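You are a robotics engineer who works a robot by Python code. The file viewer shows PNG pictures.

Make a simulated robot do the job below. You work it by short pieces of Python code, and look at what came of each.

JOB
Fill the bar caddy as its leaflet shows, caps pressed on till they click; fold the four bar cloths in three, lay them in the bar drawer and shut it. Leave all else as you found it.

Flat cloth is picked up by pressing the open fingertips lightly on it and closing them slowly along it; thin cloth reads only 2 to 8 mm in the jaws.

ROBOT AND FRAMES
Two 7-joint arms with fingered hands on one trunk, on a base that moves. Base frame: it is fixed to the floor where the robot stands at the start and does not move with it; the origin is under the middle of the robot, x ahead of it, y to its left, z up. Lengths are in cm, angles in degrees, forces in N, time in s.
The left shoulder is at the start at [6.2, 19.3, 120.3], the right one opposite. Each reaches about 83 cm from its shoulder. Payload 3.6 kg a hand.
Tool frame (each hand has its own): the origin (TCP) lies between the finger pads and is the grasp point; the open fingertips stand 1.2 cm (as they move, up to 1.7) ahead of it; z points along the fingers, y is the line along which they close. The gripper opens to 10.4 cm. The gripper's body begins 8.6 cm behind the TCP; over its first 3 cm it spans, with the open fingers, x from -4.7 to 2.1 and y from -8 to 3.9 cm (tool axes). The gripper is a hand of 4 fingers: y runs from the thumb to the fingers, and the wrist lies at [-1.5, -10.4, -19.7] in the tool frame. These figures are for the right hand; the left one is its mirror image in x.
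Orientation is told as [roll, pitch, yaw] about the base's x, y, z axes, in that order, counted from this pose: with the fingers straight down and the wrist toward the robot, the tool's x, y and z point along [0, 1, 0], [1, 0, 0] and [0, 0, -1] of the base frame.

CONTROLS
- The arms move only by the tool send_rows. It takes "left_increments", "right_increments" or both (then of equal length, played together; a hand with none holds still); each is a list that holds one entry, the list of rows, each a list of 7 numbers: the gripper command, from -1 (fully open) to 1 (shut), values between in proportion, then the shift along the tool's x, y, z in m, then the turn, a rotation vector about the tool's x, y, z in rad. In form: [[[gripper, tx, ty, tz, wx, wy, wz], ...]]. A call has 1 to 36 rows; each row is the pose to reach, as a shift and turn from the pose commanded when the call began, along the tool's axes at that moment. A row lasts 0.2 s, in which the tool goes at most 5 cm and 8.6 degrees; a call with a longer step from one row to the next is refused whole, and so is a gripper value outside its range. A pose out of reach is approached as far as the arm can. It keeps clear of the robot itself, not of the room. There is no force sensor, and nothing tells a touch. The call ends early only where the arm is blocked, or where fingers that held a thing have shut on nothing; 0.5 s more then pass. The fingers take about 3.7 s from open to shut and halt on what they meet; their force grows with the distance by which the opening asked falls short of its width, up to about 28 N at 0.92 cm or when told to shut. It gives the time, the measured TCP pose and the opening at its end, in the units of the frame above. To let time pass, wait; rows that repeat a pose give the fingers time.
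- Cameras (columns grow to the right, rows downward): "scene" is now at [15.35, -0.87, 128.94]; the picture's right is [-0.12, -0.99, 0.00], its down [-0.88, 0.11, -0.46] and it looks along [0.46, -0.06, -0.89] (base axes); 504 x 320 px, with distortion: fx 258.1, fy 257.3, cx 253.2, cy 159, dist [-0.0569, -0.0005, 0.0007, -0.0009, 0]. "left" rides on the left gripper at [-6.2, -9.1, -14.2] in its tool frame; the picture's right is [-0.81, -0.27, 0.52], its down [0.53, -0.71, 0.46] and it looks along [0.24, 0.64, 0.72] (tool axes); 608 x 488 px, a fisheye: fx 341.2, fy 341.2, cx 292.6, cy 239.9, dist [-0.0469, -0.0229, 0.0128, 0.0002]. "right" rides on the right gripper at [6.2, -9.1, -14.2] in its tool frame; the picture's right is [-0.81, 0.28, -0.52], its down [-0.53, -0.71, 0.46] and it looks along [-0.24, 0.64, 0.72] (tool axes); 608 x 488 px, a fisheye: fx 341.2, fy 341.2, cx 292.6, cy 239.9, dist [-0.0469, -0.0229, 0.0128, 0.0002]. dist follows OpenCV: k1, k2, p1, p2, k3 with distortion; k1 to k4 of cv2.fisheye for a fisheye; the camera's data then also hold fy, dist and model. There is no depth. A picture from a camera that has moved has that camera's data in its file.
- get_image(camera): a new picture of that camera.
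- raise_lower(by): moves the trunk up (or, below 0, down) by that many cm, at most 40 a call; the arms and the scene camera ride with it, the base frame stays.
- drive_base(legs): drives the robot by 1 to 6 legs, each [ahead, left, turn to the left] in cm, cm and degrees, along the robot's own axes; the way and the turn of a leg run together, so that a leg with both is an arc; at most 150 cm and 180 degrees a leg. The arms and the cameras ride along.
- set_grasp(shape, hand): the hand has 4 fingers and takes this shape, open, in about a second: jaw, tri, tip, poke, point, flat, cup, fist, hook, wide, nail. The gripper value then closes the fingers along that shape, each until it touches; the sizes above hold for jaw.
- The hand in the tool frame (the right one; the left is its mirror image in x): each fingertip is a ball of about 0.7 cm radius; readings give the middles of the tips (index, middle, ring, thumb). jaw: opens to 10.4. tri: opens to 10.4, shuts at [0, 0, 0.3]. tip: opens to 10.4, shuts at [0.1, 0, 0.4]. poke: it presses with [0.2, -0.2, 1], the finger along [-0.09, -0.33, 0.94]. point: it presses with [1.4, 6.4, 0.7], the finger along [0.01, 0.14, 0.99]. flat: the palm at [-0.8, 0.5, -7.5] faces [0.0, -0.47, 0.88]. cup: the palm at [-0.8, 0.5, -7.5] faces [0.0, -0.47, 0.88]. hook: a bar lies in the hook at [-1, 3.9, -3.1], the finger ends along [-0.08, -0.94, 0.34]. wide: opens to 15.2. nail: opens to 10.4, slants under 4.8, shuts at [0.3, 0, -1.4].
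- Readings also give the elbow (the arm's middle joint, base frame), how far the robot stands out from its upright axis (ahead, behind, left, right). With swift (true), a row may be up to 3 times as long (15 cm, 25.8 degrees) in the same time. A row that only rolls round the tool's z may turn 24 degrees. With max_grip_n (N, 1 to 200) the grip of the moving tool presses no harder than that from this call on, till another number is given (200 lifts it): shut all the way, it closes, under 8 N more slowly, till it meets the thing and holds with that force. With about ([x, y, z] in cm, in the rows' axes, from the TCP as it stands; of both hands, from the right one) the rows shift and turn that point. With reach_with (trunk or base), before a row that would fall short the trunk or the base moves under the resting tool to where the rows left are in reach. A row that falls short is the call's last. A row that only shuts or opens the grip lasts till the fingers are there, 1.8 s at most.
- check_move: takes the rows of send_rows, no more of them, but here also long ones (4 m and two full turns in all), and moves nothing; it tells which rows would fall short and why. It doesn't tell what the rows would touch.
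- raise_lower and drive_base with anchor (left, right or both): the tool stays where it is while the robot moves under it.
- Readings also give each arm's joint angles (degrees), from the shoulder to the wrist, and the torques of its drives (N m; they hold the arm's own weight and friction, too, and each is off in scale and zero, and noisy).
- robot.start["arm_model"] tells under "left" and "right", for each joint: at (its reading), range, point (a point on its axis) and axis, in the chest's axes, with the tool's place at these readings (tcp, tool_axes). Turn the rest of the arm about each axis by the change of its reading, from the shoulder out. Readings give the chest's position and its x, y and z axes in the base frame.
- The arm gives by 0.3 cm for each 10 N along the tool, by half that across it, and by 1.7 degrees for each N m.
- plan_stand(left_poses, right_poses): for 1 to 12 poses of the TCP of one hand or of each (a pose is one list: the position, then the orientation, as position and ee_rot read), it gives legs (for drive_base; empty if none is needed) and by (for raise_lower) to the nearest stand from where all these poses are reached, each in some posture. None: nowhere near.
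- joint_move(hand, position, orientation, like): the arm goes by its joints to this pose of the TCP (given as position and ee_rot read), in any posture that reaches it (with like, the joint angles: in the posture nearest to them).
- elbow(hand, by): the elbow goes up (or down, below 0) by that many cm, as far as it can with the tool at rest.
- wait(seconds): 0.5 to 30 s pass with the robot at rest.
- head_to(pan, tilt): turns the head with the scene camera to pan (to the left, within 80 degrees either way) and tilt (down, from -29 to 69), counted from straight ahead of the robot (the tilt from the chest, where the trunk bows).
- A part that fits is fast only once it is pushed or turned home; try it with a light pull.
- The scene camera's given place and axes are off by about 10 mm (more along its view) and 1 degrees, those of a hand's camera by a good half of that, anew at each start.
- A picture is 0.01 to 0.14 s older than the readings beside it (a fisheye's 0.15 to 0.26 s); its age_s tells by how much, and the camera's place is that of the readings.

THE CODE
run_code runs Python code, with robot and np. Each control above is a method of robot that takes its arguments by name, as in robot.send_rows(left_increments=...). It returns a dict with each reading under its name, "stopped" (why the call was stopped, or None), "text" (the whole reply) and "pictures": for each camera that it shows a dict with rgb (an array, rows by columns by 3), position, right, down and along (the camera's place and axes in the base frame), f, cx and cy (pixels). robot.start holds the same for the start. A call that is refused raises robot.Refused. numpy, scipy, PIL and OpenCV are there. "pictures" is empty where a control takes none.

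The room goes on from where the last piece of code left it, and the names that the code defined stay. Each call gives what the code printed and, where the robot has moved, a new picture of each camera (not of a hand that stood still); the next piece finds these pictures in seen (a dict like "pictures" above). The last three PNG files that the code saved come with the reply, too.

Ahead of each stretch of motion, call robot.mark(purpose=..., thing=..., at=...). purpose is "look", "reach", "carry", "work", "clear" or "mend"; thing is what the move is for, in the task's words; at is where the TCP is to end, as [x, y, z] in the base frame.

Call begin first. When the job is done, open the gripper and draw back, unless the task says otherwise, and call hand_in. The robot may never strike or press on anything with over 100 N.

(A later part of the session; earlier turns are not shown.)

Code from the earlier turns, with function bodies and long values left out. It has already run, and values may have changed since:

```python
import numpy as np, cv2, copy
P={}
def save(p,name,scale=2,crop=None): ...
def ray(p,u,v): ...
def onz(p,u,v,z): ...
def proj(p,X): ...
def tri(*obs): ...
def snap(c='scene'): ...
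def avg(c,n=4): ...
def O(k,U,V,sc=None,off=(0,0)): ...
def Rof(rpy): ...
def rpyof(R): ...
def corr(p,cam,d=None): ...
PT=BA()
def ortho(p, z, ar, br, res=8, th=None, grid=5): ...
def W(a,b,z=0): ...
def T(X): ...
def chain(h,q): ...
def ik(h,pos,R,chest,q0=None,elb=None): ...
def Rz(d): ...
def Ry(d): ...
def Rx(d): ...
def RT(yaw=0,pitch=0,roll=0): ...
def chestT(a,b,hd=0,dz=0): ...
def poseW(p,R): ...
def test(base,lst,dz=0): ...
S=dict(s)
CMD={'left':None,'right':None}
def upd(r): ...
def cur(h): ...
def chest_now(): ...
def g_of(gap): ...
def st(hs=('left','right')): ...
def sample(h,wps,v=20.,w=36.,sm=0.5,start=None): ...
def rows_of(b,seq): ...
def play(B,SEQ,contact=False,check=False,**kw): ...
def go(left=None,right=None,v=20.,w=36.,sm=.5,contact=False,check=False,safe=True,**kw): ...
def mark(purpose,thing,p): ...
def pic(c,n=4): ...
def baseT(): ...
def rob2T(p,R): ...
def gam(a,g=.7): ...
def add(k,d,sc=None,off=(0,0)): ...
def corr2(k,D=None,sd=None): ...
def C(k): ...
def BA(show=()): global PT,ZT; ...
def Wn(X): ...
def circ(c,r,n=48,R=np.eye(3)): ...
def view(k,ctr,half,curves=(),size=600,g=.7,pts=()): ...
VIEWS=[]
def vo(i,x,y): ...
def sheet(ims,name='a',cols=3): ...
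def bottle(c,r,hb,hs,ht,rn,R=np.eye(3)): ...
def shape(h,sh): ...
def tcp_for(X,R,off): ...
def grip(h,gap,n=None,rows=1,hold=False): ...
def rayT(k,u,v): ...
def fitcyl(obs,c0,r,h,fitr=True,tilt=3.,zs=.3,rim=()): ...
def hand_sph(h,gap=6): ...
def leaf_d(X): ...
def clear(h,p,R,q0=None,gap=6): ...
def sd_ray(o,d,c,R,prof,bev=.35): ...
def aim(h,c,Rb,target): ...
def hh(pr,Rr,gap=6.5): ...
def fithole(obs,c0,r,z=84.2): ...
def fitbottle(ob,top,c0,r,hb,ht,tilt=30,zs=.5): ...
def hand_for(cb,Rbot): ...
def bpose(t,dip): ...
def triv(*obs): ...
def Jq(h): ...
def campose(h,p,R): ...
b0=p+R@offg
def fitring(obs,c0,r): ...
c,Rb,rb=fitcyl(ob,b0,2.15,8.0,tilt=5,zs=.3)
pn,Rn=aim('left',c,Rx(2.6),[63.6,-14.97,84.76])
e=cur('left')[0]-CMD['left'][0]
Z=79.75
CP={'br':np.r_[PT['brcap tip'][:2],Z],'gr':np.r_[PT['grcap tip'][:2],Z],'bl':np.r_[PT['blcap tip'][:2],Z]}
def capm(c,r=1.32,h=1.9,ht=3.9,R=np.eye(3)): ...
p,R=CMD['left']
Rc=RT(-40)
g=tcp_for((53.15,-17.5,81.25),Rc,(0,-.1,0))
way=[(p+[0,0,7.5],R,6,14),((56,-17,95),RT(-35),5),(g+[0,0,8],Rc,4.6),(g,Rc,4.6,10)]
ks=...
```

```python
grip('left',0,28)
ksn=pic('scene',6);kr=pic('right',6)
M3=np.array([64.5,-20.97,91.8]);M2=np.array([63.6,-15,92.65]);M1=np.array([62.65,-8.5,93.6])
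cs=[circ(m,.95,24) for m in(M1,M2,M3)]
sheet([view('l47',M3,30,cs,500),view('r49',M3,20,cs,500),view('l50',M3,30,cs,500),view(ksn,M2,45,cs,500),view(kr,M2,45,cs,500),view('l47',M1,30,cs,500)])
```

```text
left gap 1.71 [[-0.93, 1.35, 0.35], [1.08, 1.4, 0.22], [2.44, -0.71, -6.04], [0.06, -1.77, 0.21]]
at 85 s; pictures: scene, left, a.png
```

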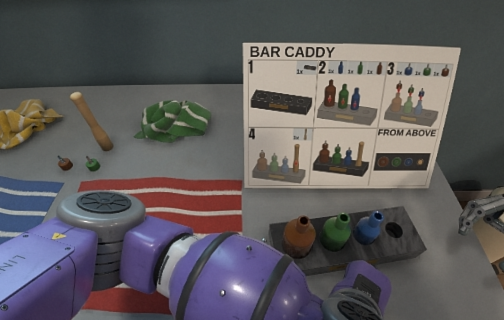

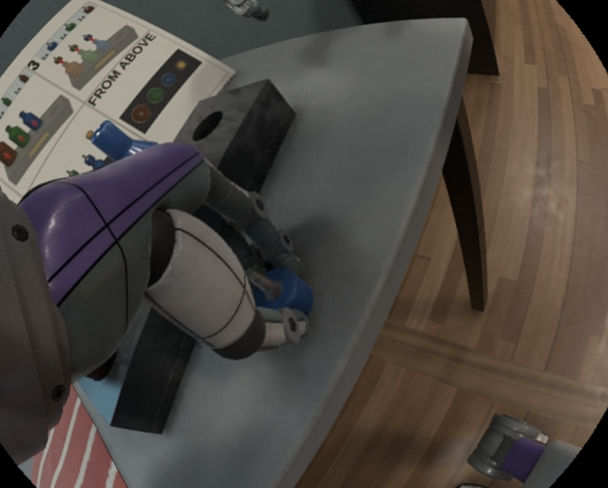

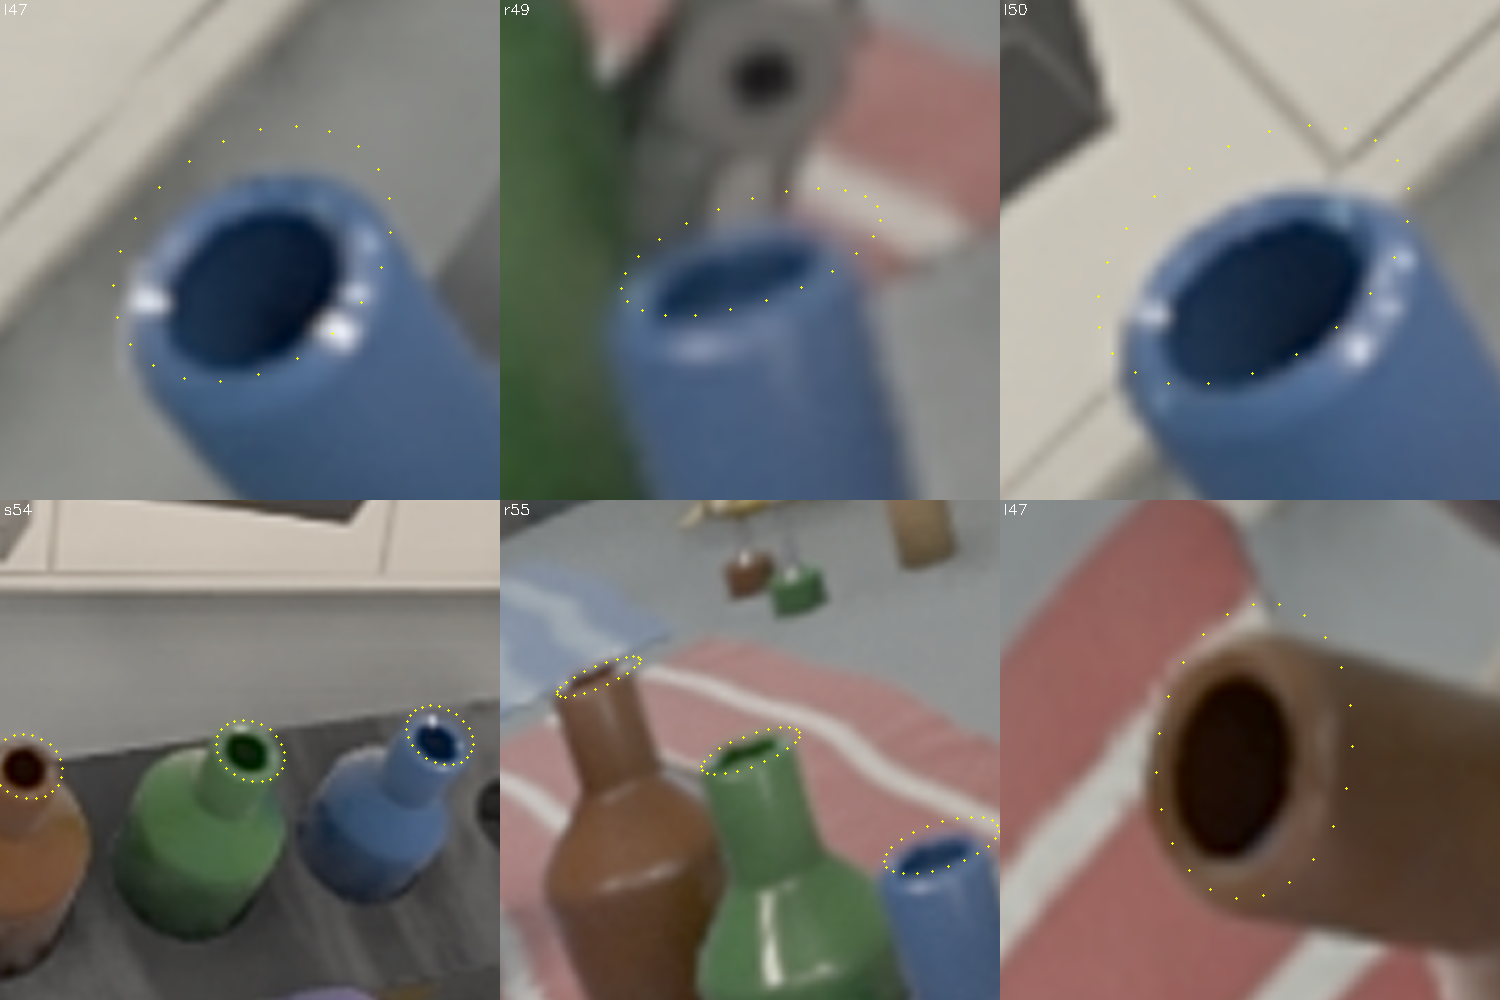

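```python
i0=len(VIEWS)-6
M3,e=triv(vo(i0,254,291),vo(i0+1,233,280),vo(i0+2,268,307),vo(i0+3,436,242));print(M3,e)
print(triv(vo(i0,254,291),vo(i0+1,233,280)))
M2,e=triv(vo(i0+3,246,251),vo(i0+4,247,253));print(M2,e)
M1,e=triv(vo(i0+3,24,267),vo(i0+4,95,180),vo(i0+5,233,267));print(M1,e)
p,R=cur('left');offc=np.array([.05,-.15,p[2]-Z]);print(offc)
R2=RT(-28);t=tcp_for(M3+[0,0,.55],R2,offc)
mark('carry','blue cap',t-[0,0,1.8])
go(left=[(p+[0,0,8],R,None,14),((57,-19.5,95.5),RT(-35)),(t+[0,0,1.5],R2,None,12),(t,R2,None,3)],sm=.6)
ks=[pic(c_,6) for c_ in('left','right')];print(ks,S['left_fingertips'])
p,R=cur('left');b0=p+R@offc
cs=capm(b0)+[circ(M3,.9,24),circ(M3-[0,0,2.1],.9,24)]
sheet([view(ks[0],b0,75,cs,750),view(ks[1],b0,35,cs,750)],cols=2)
```

```text
[ 64.36 -20.84  91.6 ] [0.06, 0.01, 0.05, 0.06]
(array([ 64.4 , -20.81,  91.59]), [0.03, 0.03])
[ 63.58 -14.9   92.59] [0.02, 0.02]
[62.61 -8.39 93.58] [0.04, 0.07, 0.07]
[ 0.05 -0.15  1.51]
14 rows: every row is in reach
["left joints allow a turn about the tool's z of: [150.0, -60.0]"]
left [ 64.52 -21.02  93.56] ypr [-28.1   0.4   0.3] gap 1.53 q [ 98.  -2. -89. 108.  38. -90.  79.] elb [ 63.  13. 111.]
['l56', 'r57'] [[-0.93, 1.35, 0.35], [0.81, 1.44, 0.42], [2.57, -0.46, -6.63], [-0.01, -1.78, 0.37]]
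at 89 s; pictures: scene, left, a.png
```

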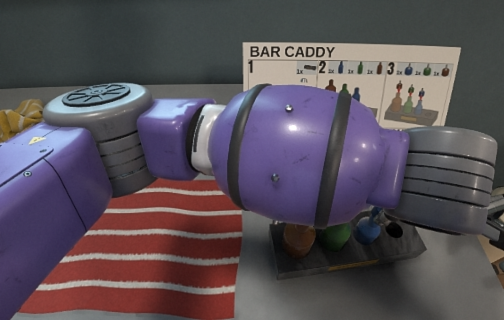

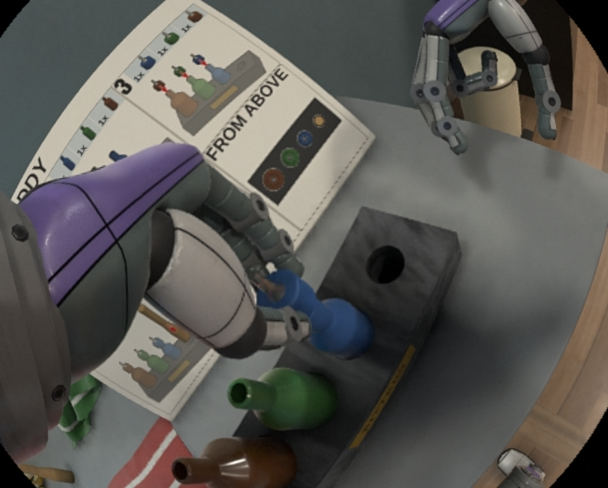

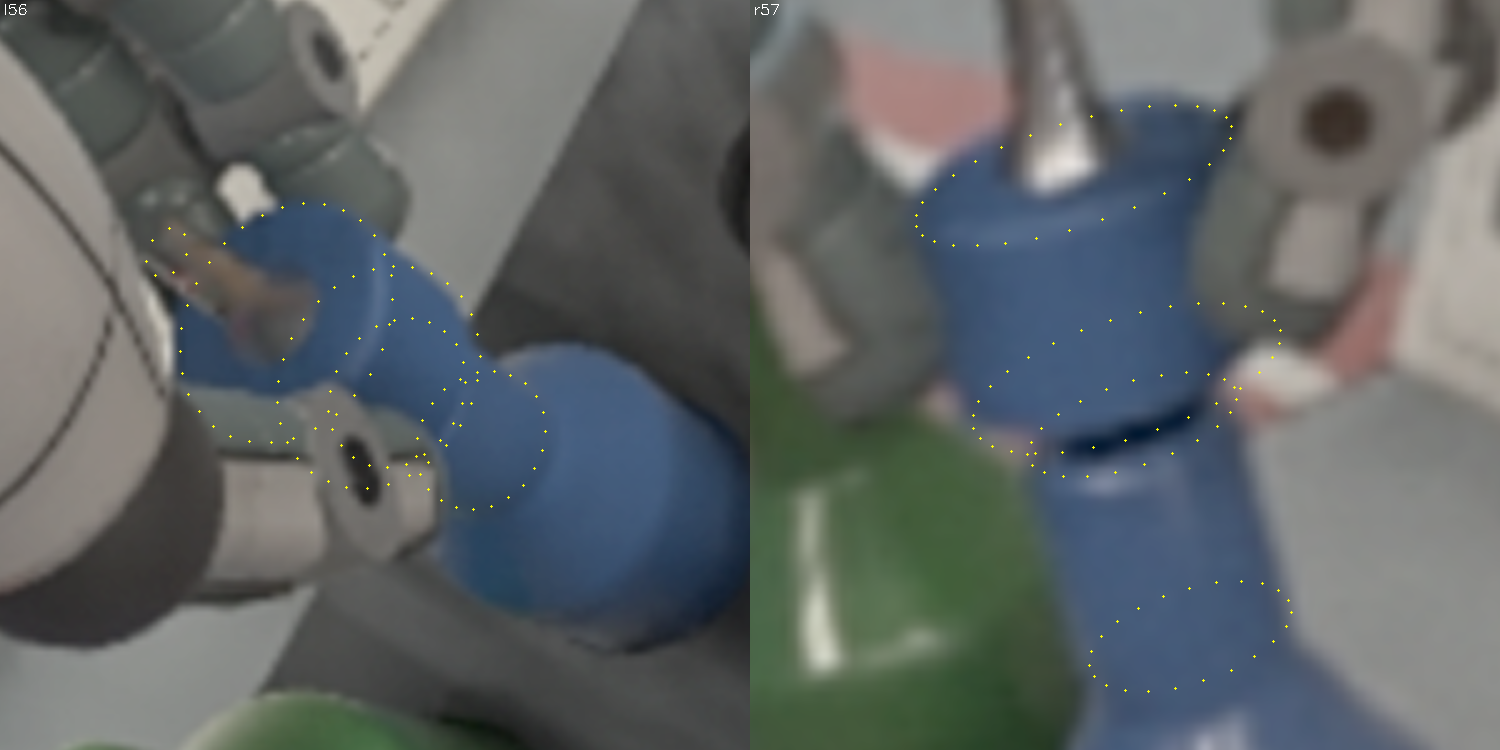

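```python
def press(h,xy,R,zs,fmax=1.0,v=2.):
    for z in zs:
        B={};SEQ={};B[h],SEQ[h]=sample(h,[(np.r_[xy,z],R,None,v)],sm=.1)
        play(B,SEQ,contact=True);p=cur(h)[0];e=p-CMD[h][0]
        print(f'cmd {z:.2f} z {p[2]:.2f} err',e,'tq',S[h+'_joint torques'][3:6],'gap',S[h+'_finger_gap'],'tipz',[x[2] for x in S[h+'_fingertips']])
        if e[2]>fmax: break
p,R=cur('left');xy=p[:2]+[-.02,-.07]
mark('work','blue cap',np.r_[xy,91.6])
press('left',xy,R2,[92.6,92.0],fmax=.2)
ks=[pic(c_,6) for c_ in('left','right')]
sheet([view(ks[0],M3,75,[],750),view(ks[1],M3,35,[circ(M3,.9,24)],750)],cols=2)
```

```text
["left joints allow a turn about the tool's z of: [150.0, -60.0]"]
cmd 92.60 z 92.60 err [0.01 0.03 0.  ] tq [2.34, -0.54, 0.01] gap 1.54 tipz [0.33, 0.26, -6.63, 0.21]
["left joints allow a turn about the tool's z of: [150.0, -60.0]"]
cmd 92.00 z 92.06 err [-0.04  0.04  0.06] tq [2.53, -0.56, 0.11] gap 1.38 tipz [0.41, 0.4, -6.63, 0.21]
at 91 s; pictures: scene, left, a.png
```

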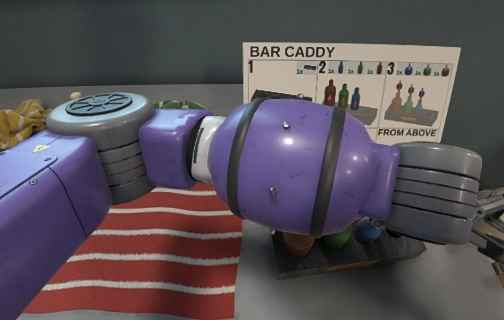

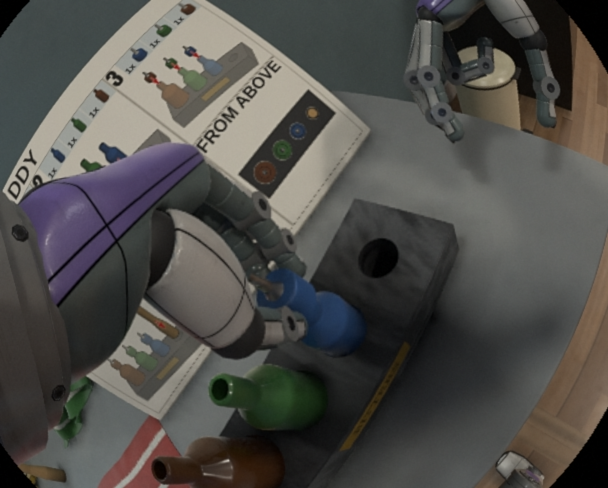

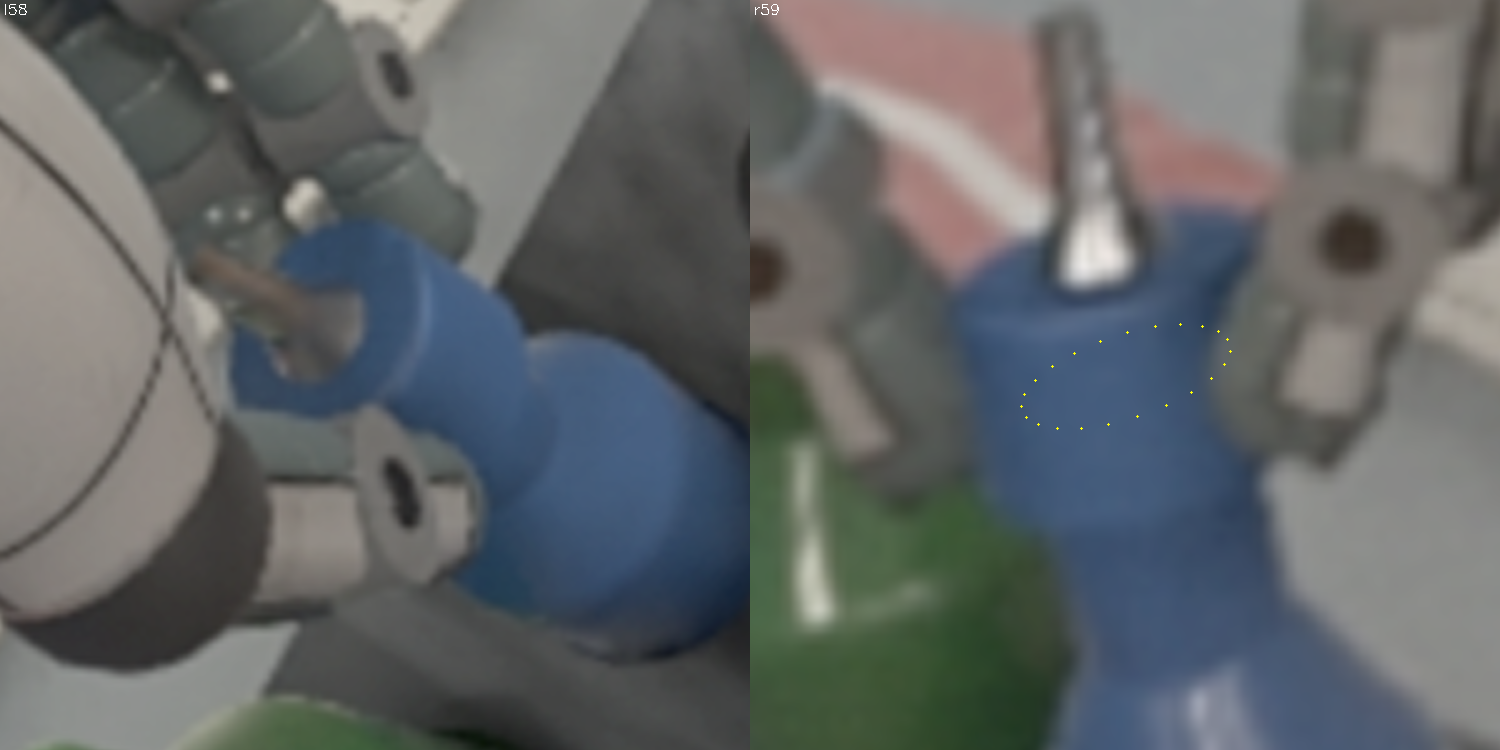

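```python
press('left',xy,R2,[91.6,91.25,90.9,90.55],fmax=.9)
ks=[pic(c_,6) for c_ in('left','right')]
sheet([view(ks[0],M3,75,[],750),view(ks[1],M3,35,[circ(M3,.9,24)],750)],cols=2)
```

```text
["left joints allow a turn about the tool's z of: [150.0, -60.0]"]
cmd 91.60 z 91.72 err [-0.05  0.03  0.12] tq [1.93, -0.34, 0.08] gap 1.3 tipz [0.41, 0.4, -6.63, 0.21]
["left joints allow a turn about the tool's z of: [150.0, -60.0]"]
left off by [ 0.03 -0.    0.38]
cmd 91.25 z 91.63 err [ 0.03 -0.    0.38] tq [1.4, 0.14, 0.07] gap 1.41 tipz [0.41, 0.4, -6.63, 0.3]
["left joints allow a turn about the tool's z of: [150.0, -60.0]"]
left off by [ 0.03 -0.03  0.66]
cmd 90.90 z 91.56 err [ 0.03 -0.03  0.66] tq [1.02, 0.77, -0.03] gap 1.43 tipz [0.41, 0.29, -6.63, 0.3]
["left joints allow a turn about the tool's z of: [150.0, -60.0]"]
left off by [-0.13 -0.18  0.92]
cmd 90.55 z 91.47 err [-0.13 -0.18  0.92] tq [-0.67, 0.86, -0.36] gap 1.44 tipz [0.41, 0.34, -6.63, 0.19]
at 94 s; pictures: scene, left, a.png
```

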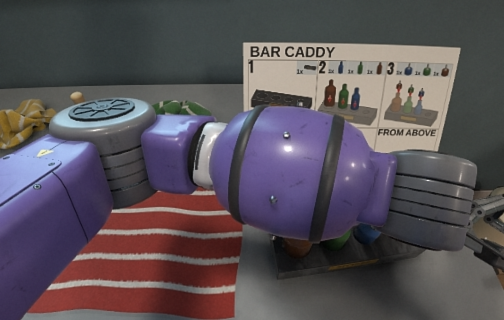

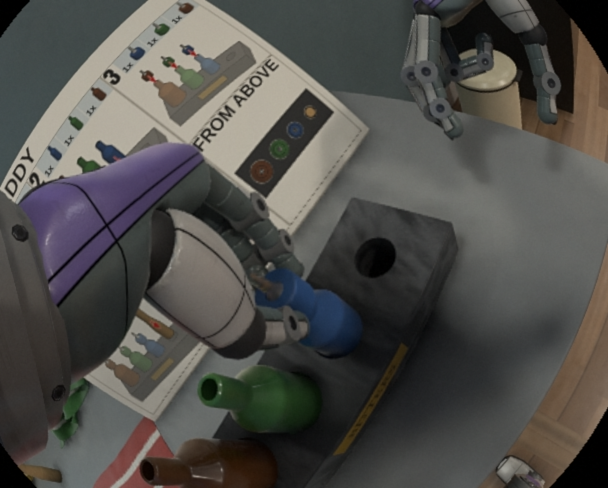

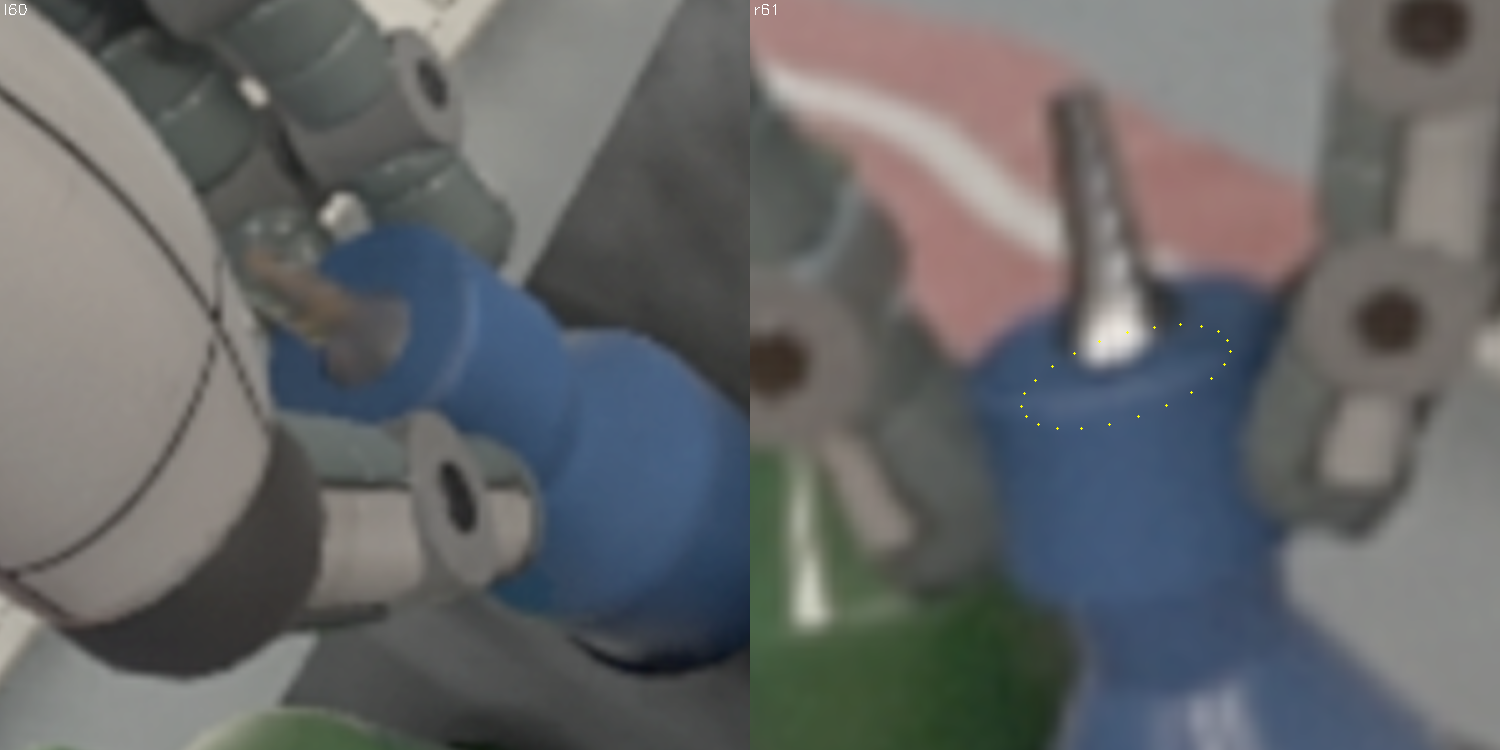

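```python
press('left',xy+[.05,.07],R2,[90.2,89.85],fmax=1.35)
ks=[pic(c_,6) for c_ in('left','right')]
sheet([view(ks[0],M3,75,[],750),view(ks[1],M3,35,[circ(M3,.9,24)],750)],cols=2)
```

```text
["left joints allow a turn about the tool's z of: [150.0, -60.0]"]
left off by [-0.13 -0.24  1.2 ]
cmd 90.20 z 91.40 err [-0.13 -0.24  1.2 ] tq [-2.32, 1.16, -0.59] gap 1.45 tipz [0.41, 0.34, -6.63, 0.19]
["left joints allow a turn about the tool's z of: [150.0, -60.0]"]
left off by [-0.14 -0.19  1.35]
cmd 89.85 z 91.20 err [-0.14 -0.19  1.35] tq [-2.68, 1.28, -0.58] gap 1.48 tipz [0.37, 0.18, -6.63, 0.19]
at 95 s; pictures: scene, a.png
```

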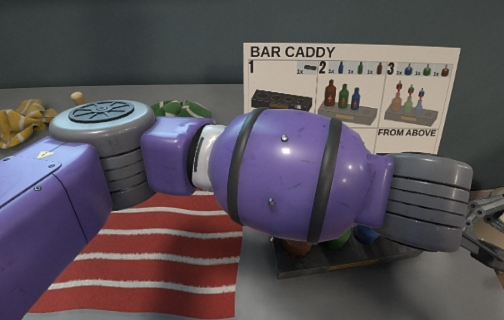

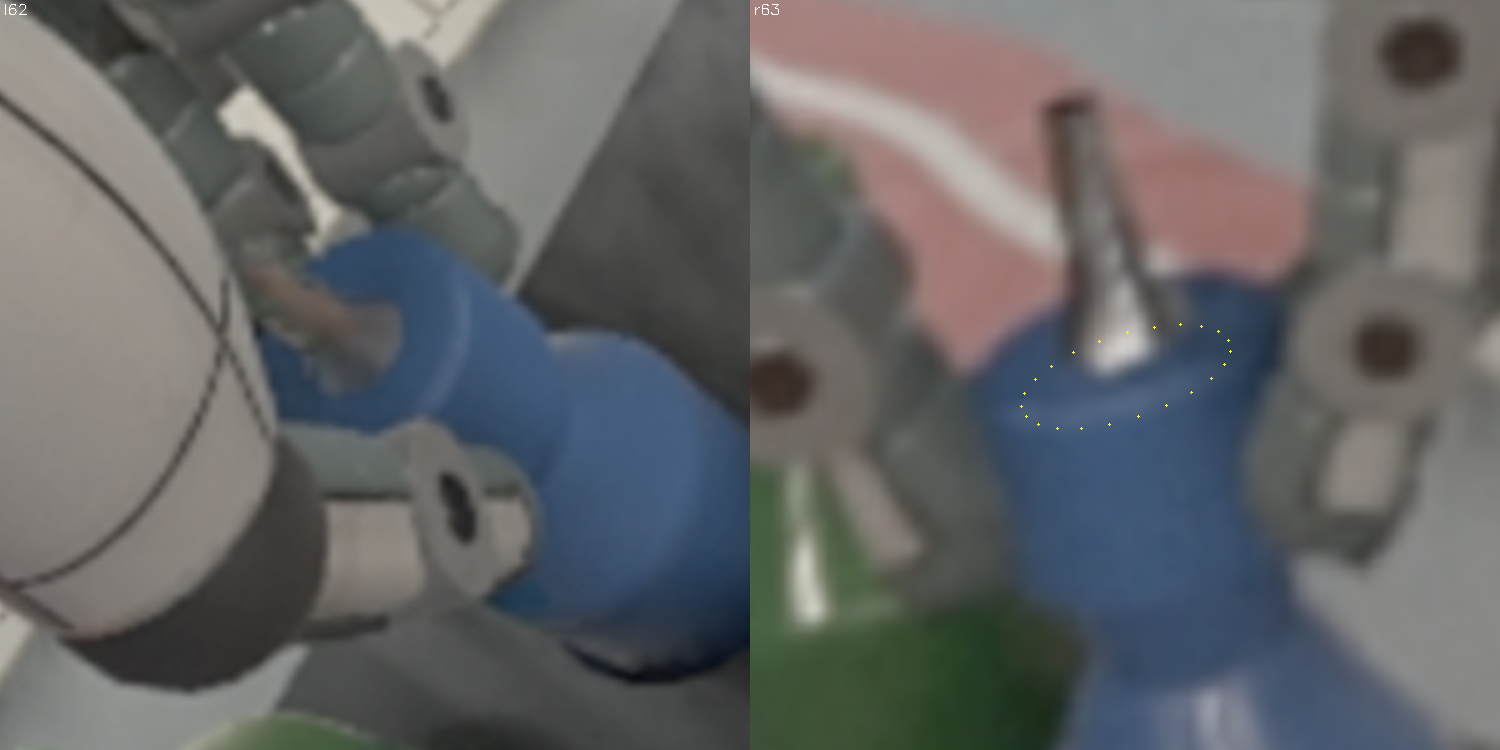

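```python
press('left',xy,R2,[92.1],v=5)
ks=[pic(c_,6) for c_ in('left','right')]
sheet([view('r63',M3-[0,0,2],50,[circ(M3,.9,24)],750),view(ks[1],M3-[0,0,2],50,[circ(M3,.9,24)],750)],cols=2)
```

```text
["left joints allow a turn about the tool's z of: [150.0, -60.0]"]
cmd 92.10 z 92.09 err [-0.03 -0.02 -0.01] tq [2.39, -0.52, -0.02] gap 1.35 tipz [0.53, 0.3, -6.63, 0.22]
at 96 s; pictures: scene, left, a.png
```

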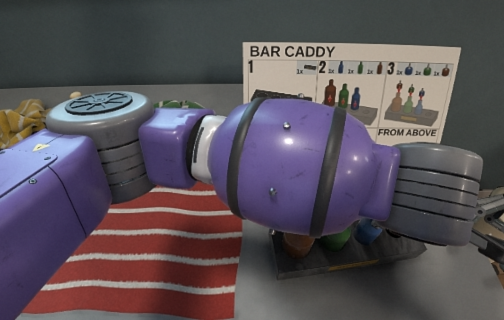

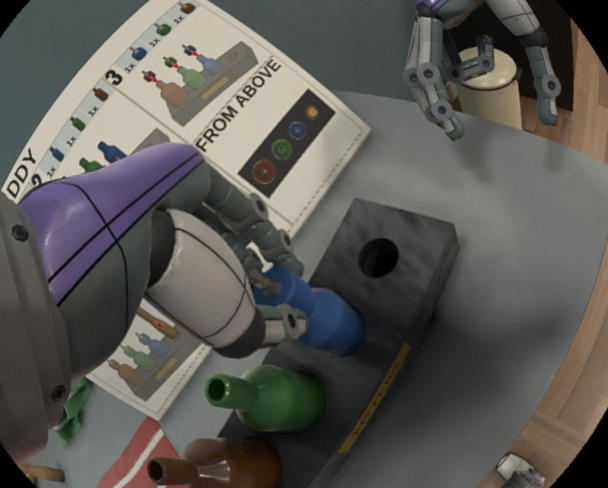

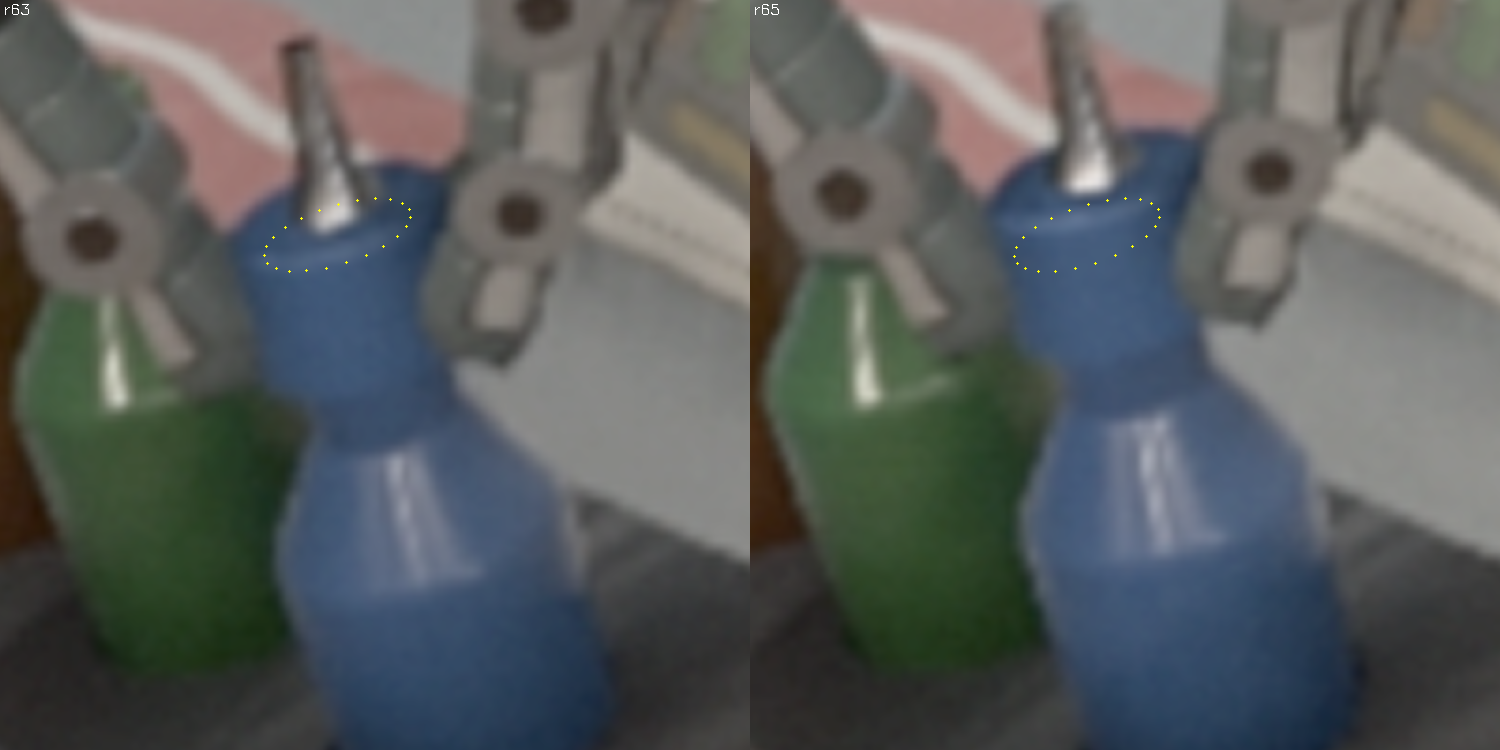

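```python
press('left',xy,R2,[91.45],v=3)
mark('clear','blue cap',np.r_[xy,97]);CMD['left']=None
grip('left',4.4)
p,R=cur('left');Rc=RT(52);g=tcp_for((83.42,38.78,81.25),Rc,(0,-.15,0))
mark('reach','green cap',g)
way=[(p+[0,0,5.5],R,4.8,12),((70,-14,99),RT(-20)),((74,15,95),RT(20)),((80,35.5,89),Rc,4.6),(g+[0,0,5],Rc,4.6,12),(g,Rc,4.4,8)]
go(left=way,sm=.6)
ks=[pic(c_,4) for c_ in('left','scene')]
sheet([view(ks[0],g,170,capm(CP['gr']),750),view(ks[1],M2,50,[],750)],cols=2)
```

```text
["left joints allow a turn about the tool's z of: [150.0, -60.0]"]
cmd 91.45 z 91.49 err [ 0.03 -0.02  0.04] tq [2.54, -0.57, 0.19] gap 1.43 tipz [0.38, 0.37, -6.63, 0.2]
left gap 4.4 [[-0.91, 2.95, 0.41], [0.9, 2.9, 0.38], [2.54, -0.63, -5.57], [0.0, -3.06, 0.26]]
26 rows: every row is in reach
["left joints allow a turn about the tool's z of: [50.0, -70.0]"]
left [83.36 38.96 81.21] ypr [52.2  0.1  0.1] gap 4.56 q [ 83.  56. -79.  83.  36. -70.  92.] elb [ 50.  42. 110.]
at 103 s; pictures: scene, left, a.png
```

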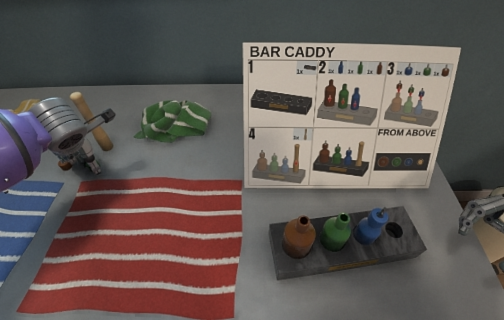

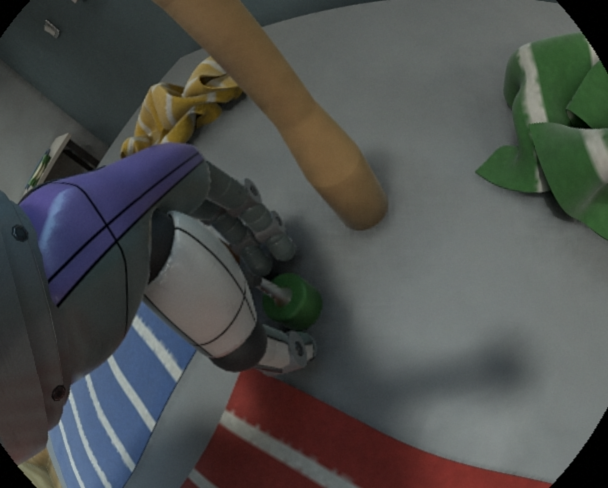

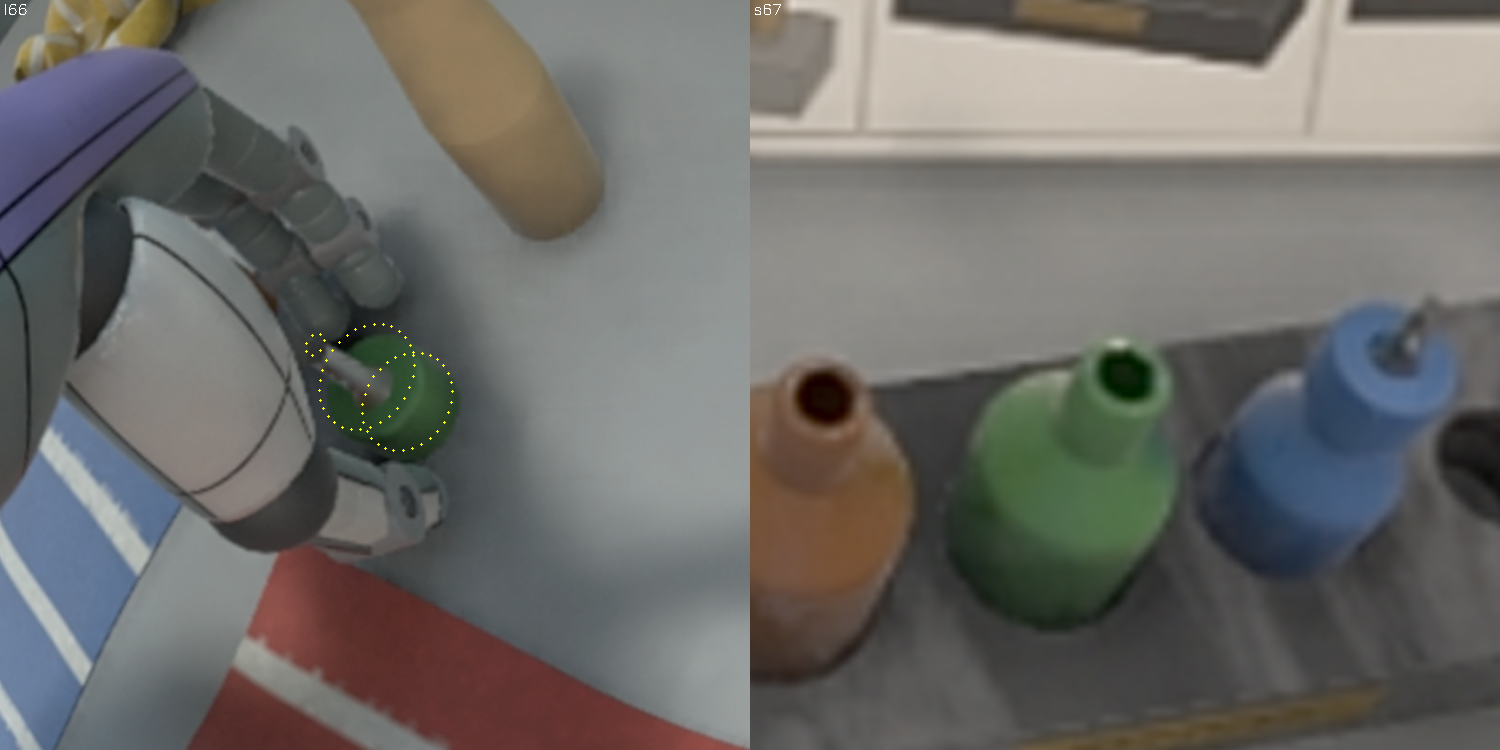

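```python
grip('left',0,28)
p,R=cur('left');f=np.array(S['left_fingertips']);offc=np.array([.03,((f[0,1]+f[1,1])/2+.12+f[3,1])/2,p[2]-Z]);print(offc)
R2=RT(-25);t=tcp_for(M2+[0,0,.6],R2,offc)
mark('carry','green cap',t-[0,0,2])
go(left=[(p+[-.5,0,5],R,None,12),((76,25,94),RT(25)),((68,-2,98.5),RT(-12)),(t+[1,1.5,3],R2),(t+[0,0,1],R2,None,10),(t,R2,None,3)],sm=.6)
ks=[pic(c_,6) for c_ in('left','right')];print(ks,S['left_fingertips'])
p,R=cur('left');b0=p+R@offc
cs=capm(b0)+[circ(M2,.9,24),circ(M2-[0,0,2.1],.9,24)]
sheet([view(ks[0],b0,75,cs,750),view(ks[1],b0,32,cs,750)],cols=2)
```

```text
left gap 1.48 [[-0.99, 1.36, 0.37], [0.9, 0.91, 0.3], [2.47, -0.72, -6.12], [0.11, -1.86, 0.16]]
[ 0.03 -0.3   1.44]
23 rows: every row is in reach
STOPPED: stopped in row 21 (left hand): the held thing left the tool; the commanded pose is now the measured one
["left joints allow a turn about the tool's z of: [240.0, -90.0]", 'stopped in row 21 (left hand): the held thing left the tool; the commanded pose is now the measured one']
left [ 63.9  -14.8   95.48] ypr [-25.    0.    0.1] gap 0.0 q [ 98.   8. -87. 121.  39. -96.  82.] elb [ 63.  18. 111.]
['l68', 'r69'] [[-0.88, 0.39, 0.43], [0.81, 0.4, 0.41], [2.46, -0.73, -5.57], [0.07, -0.76, 0.3]]
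at 111 s; pictures: scene, left, a.png
```

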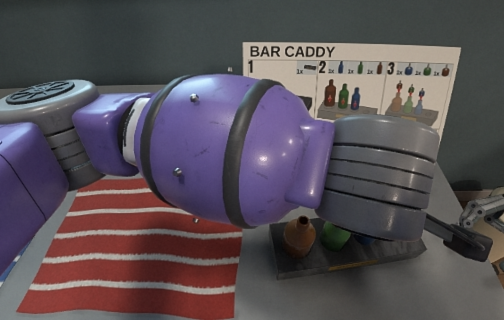

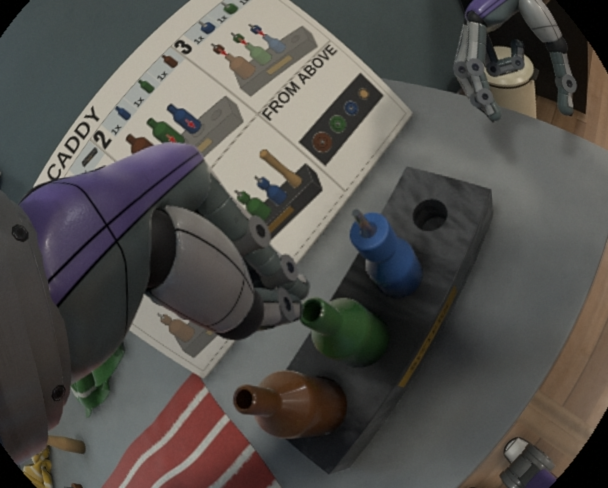

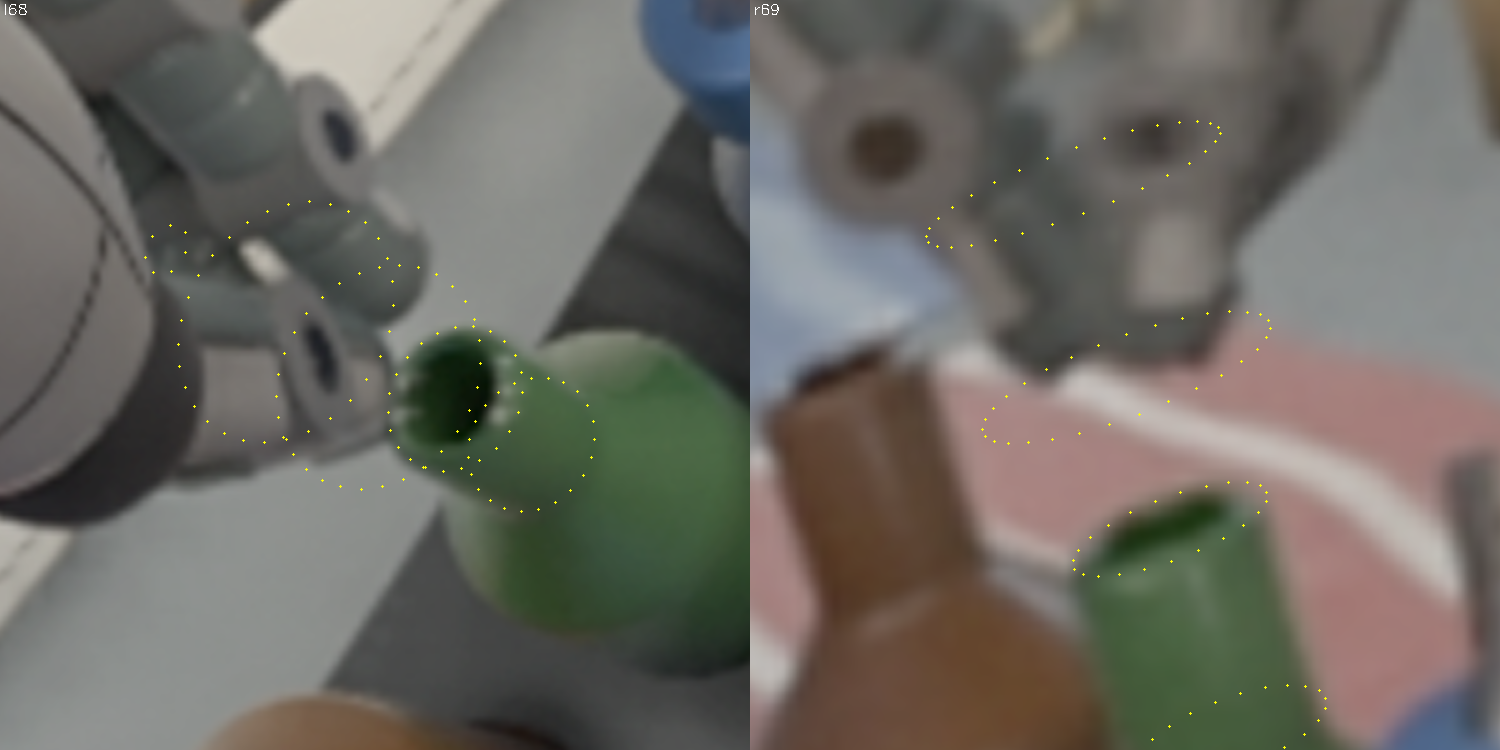

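```python
k=pic('scene',4);print(k)
save(gam(P['l68']['rgb']),'a',2.5);save(gam(P['r69']['rgb']),'b',2.5);save(gam(P[k]['rgb']),'c',3)
```

```text
s70
at 113 s; pictures: a.png, b.png, c.png
```

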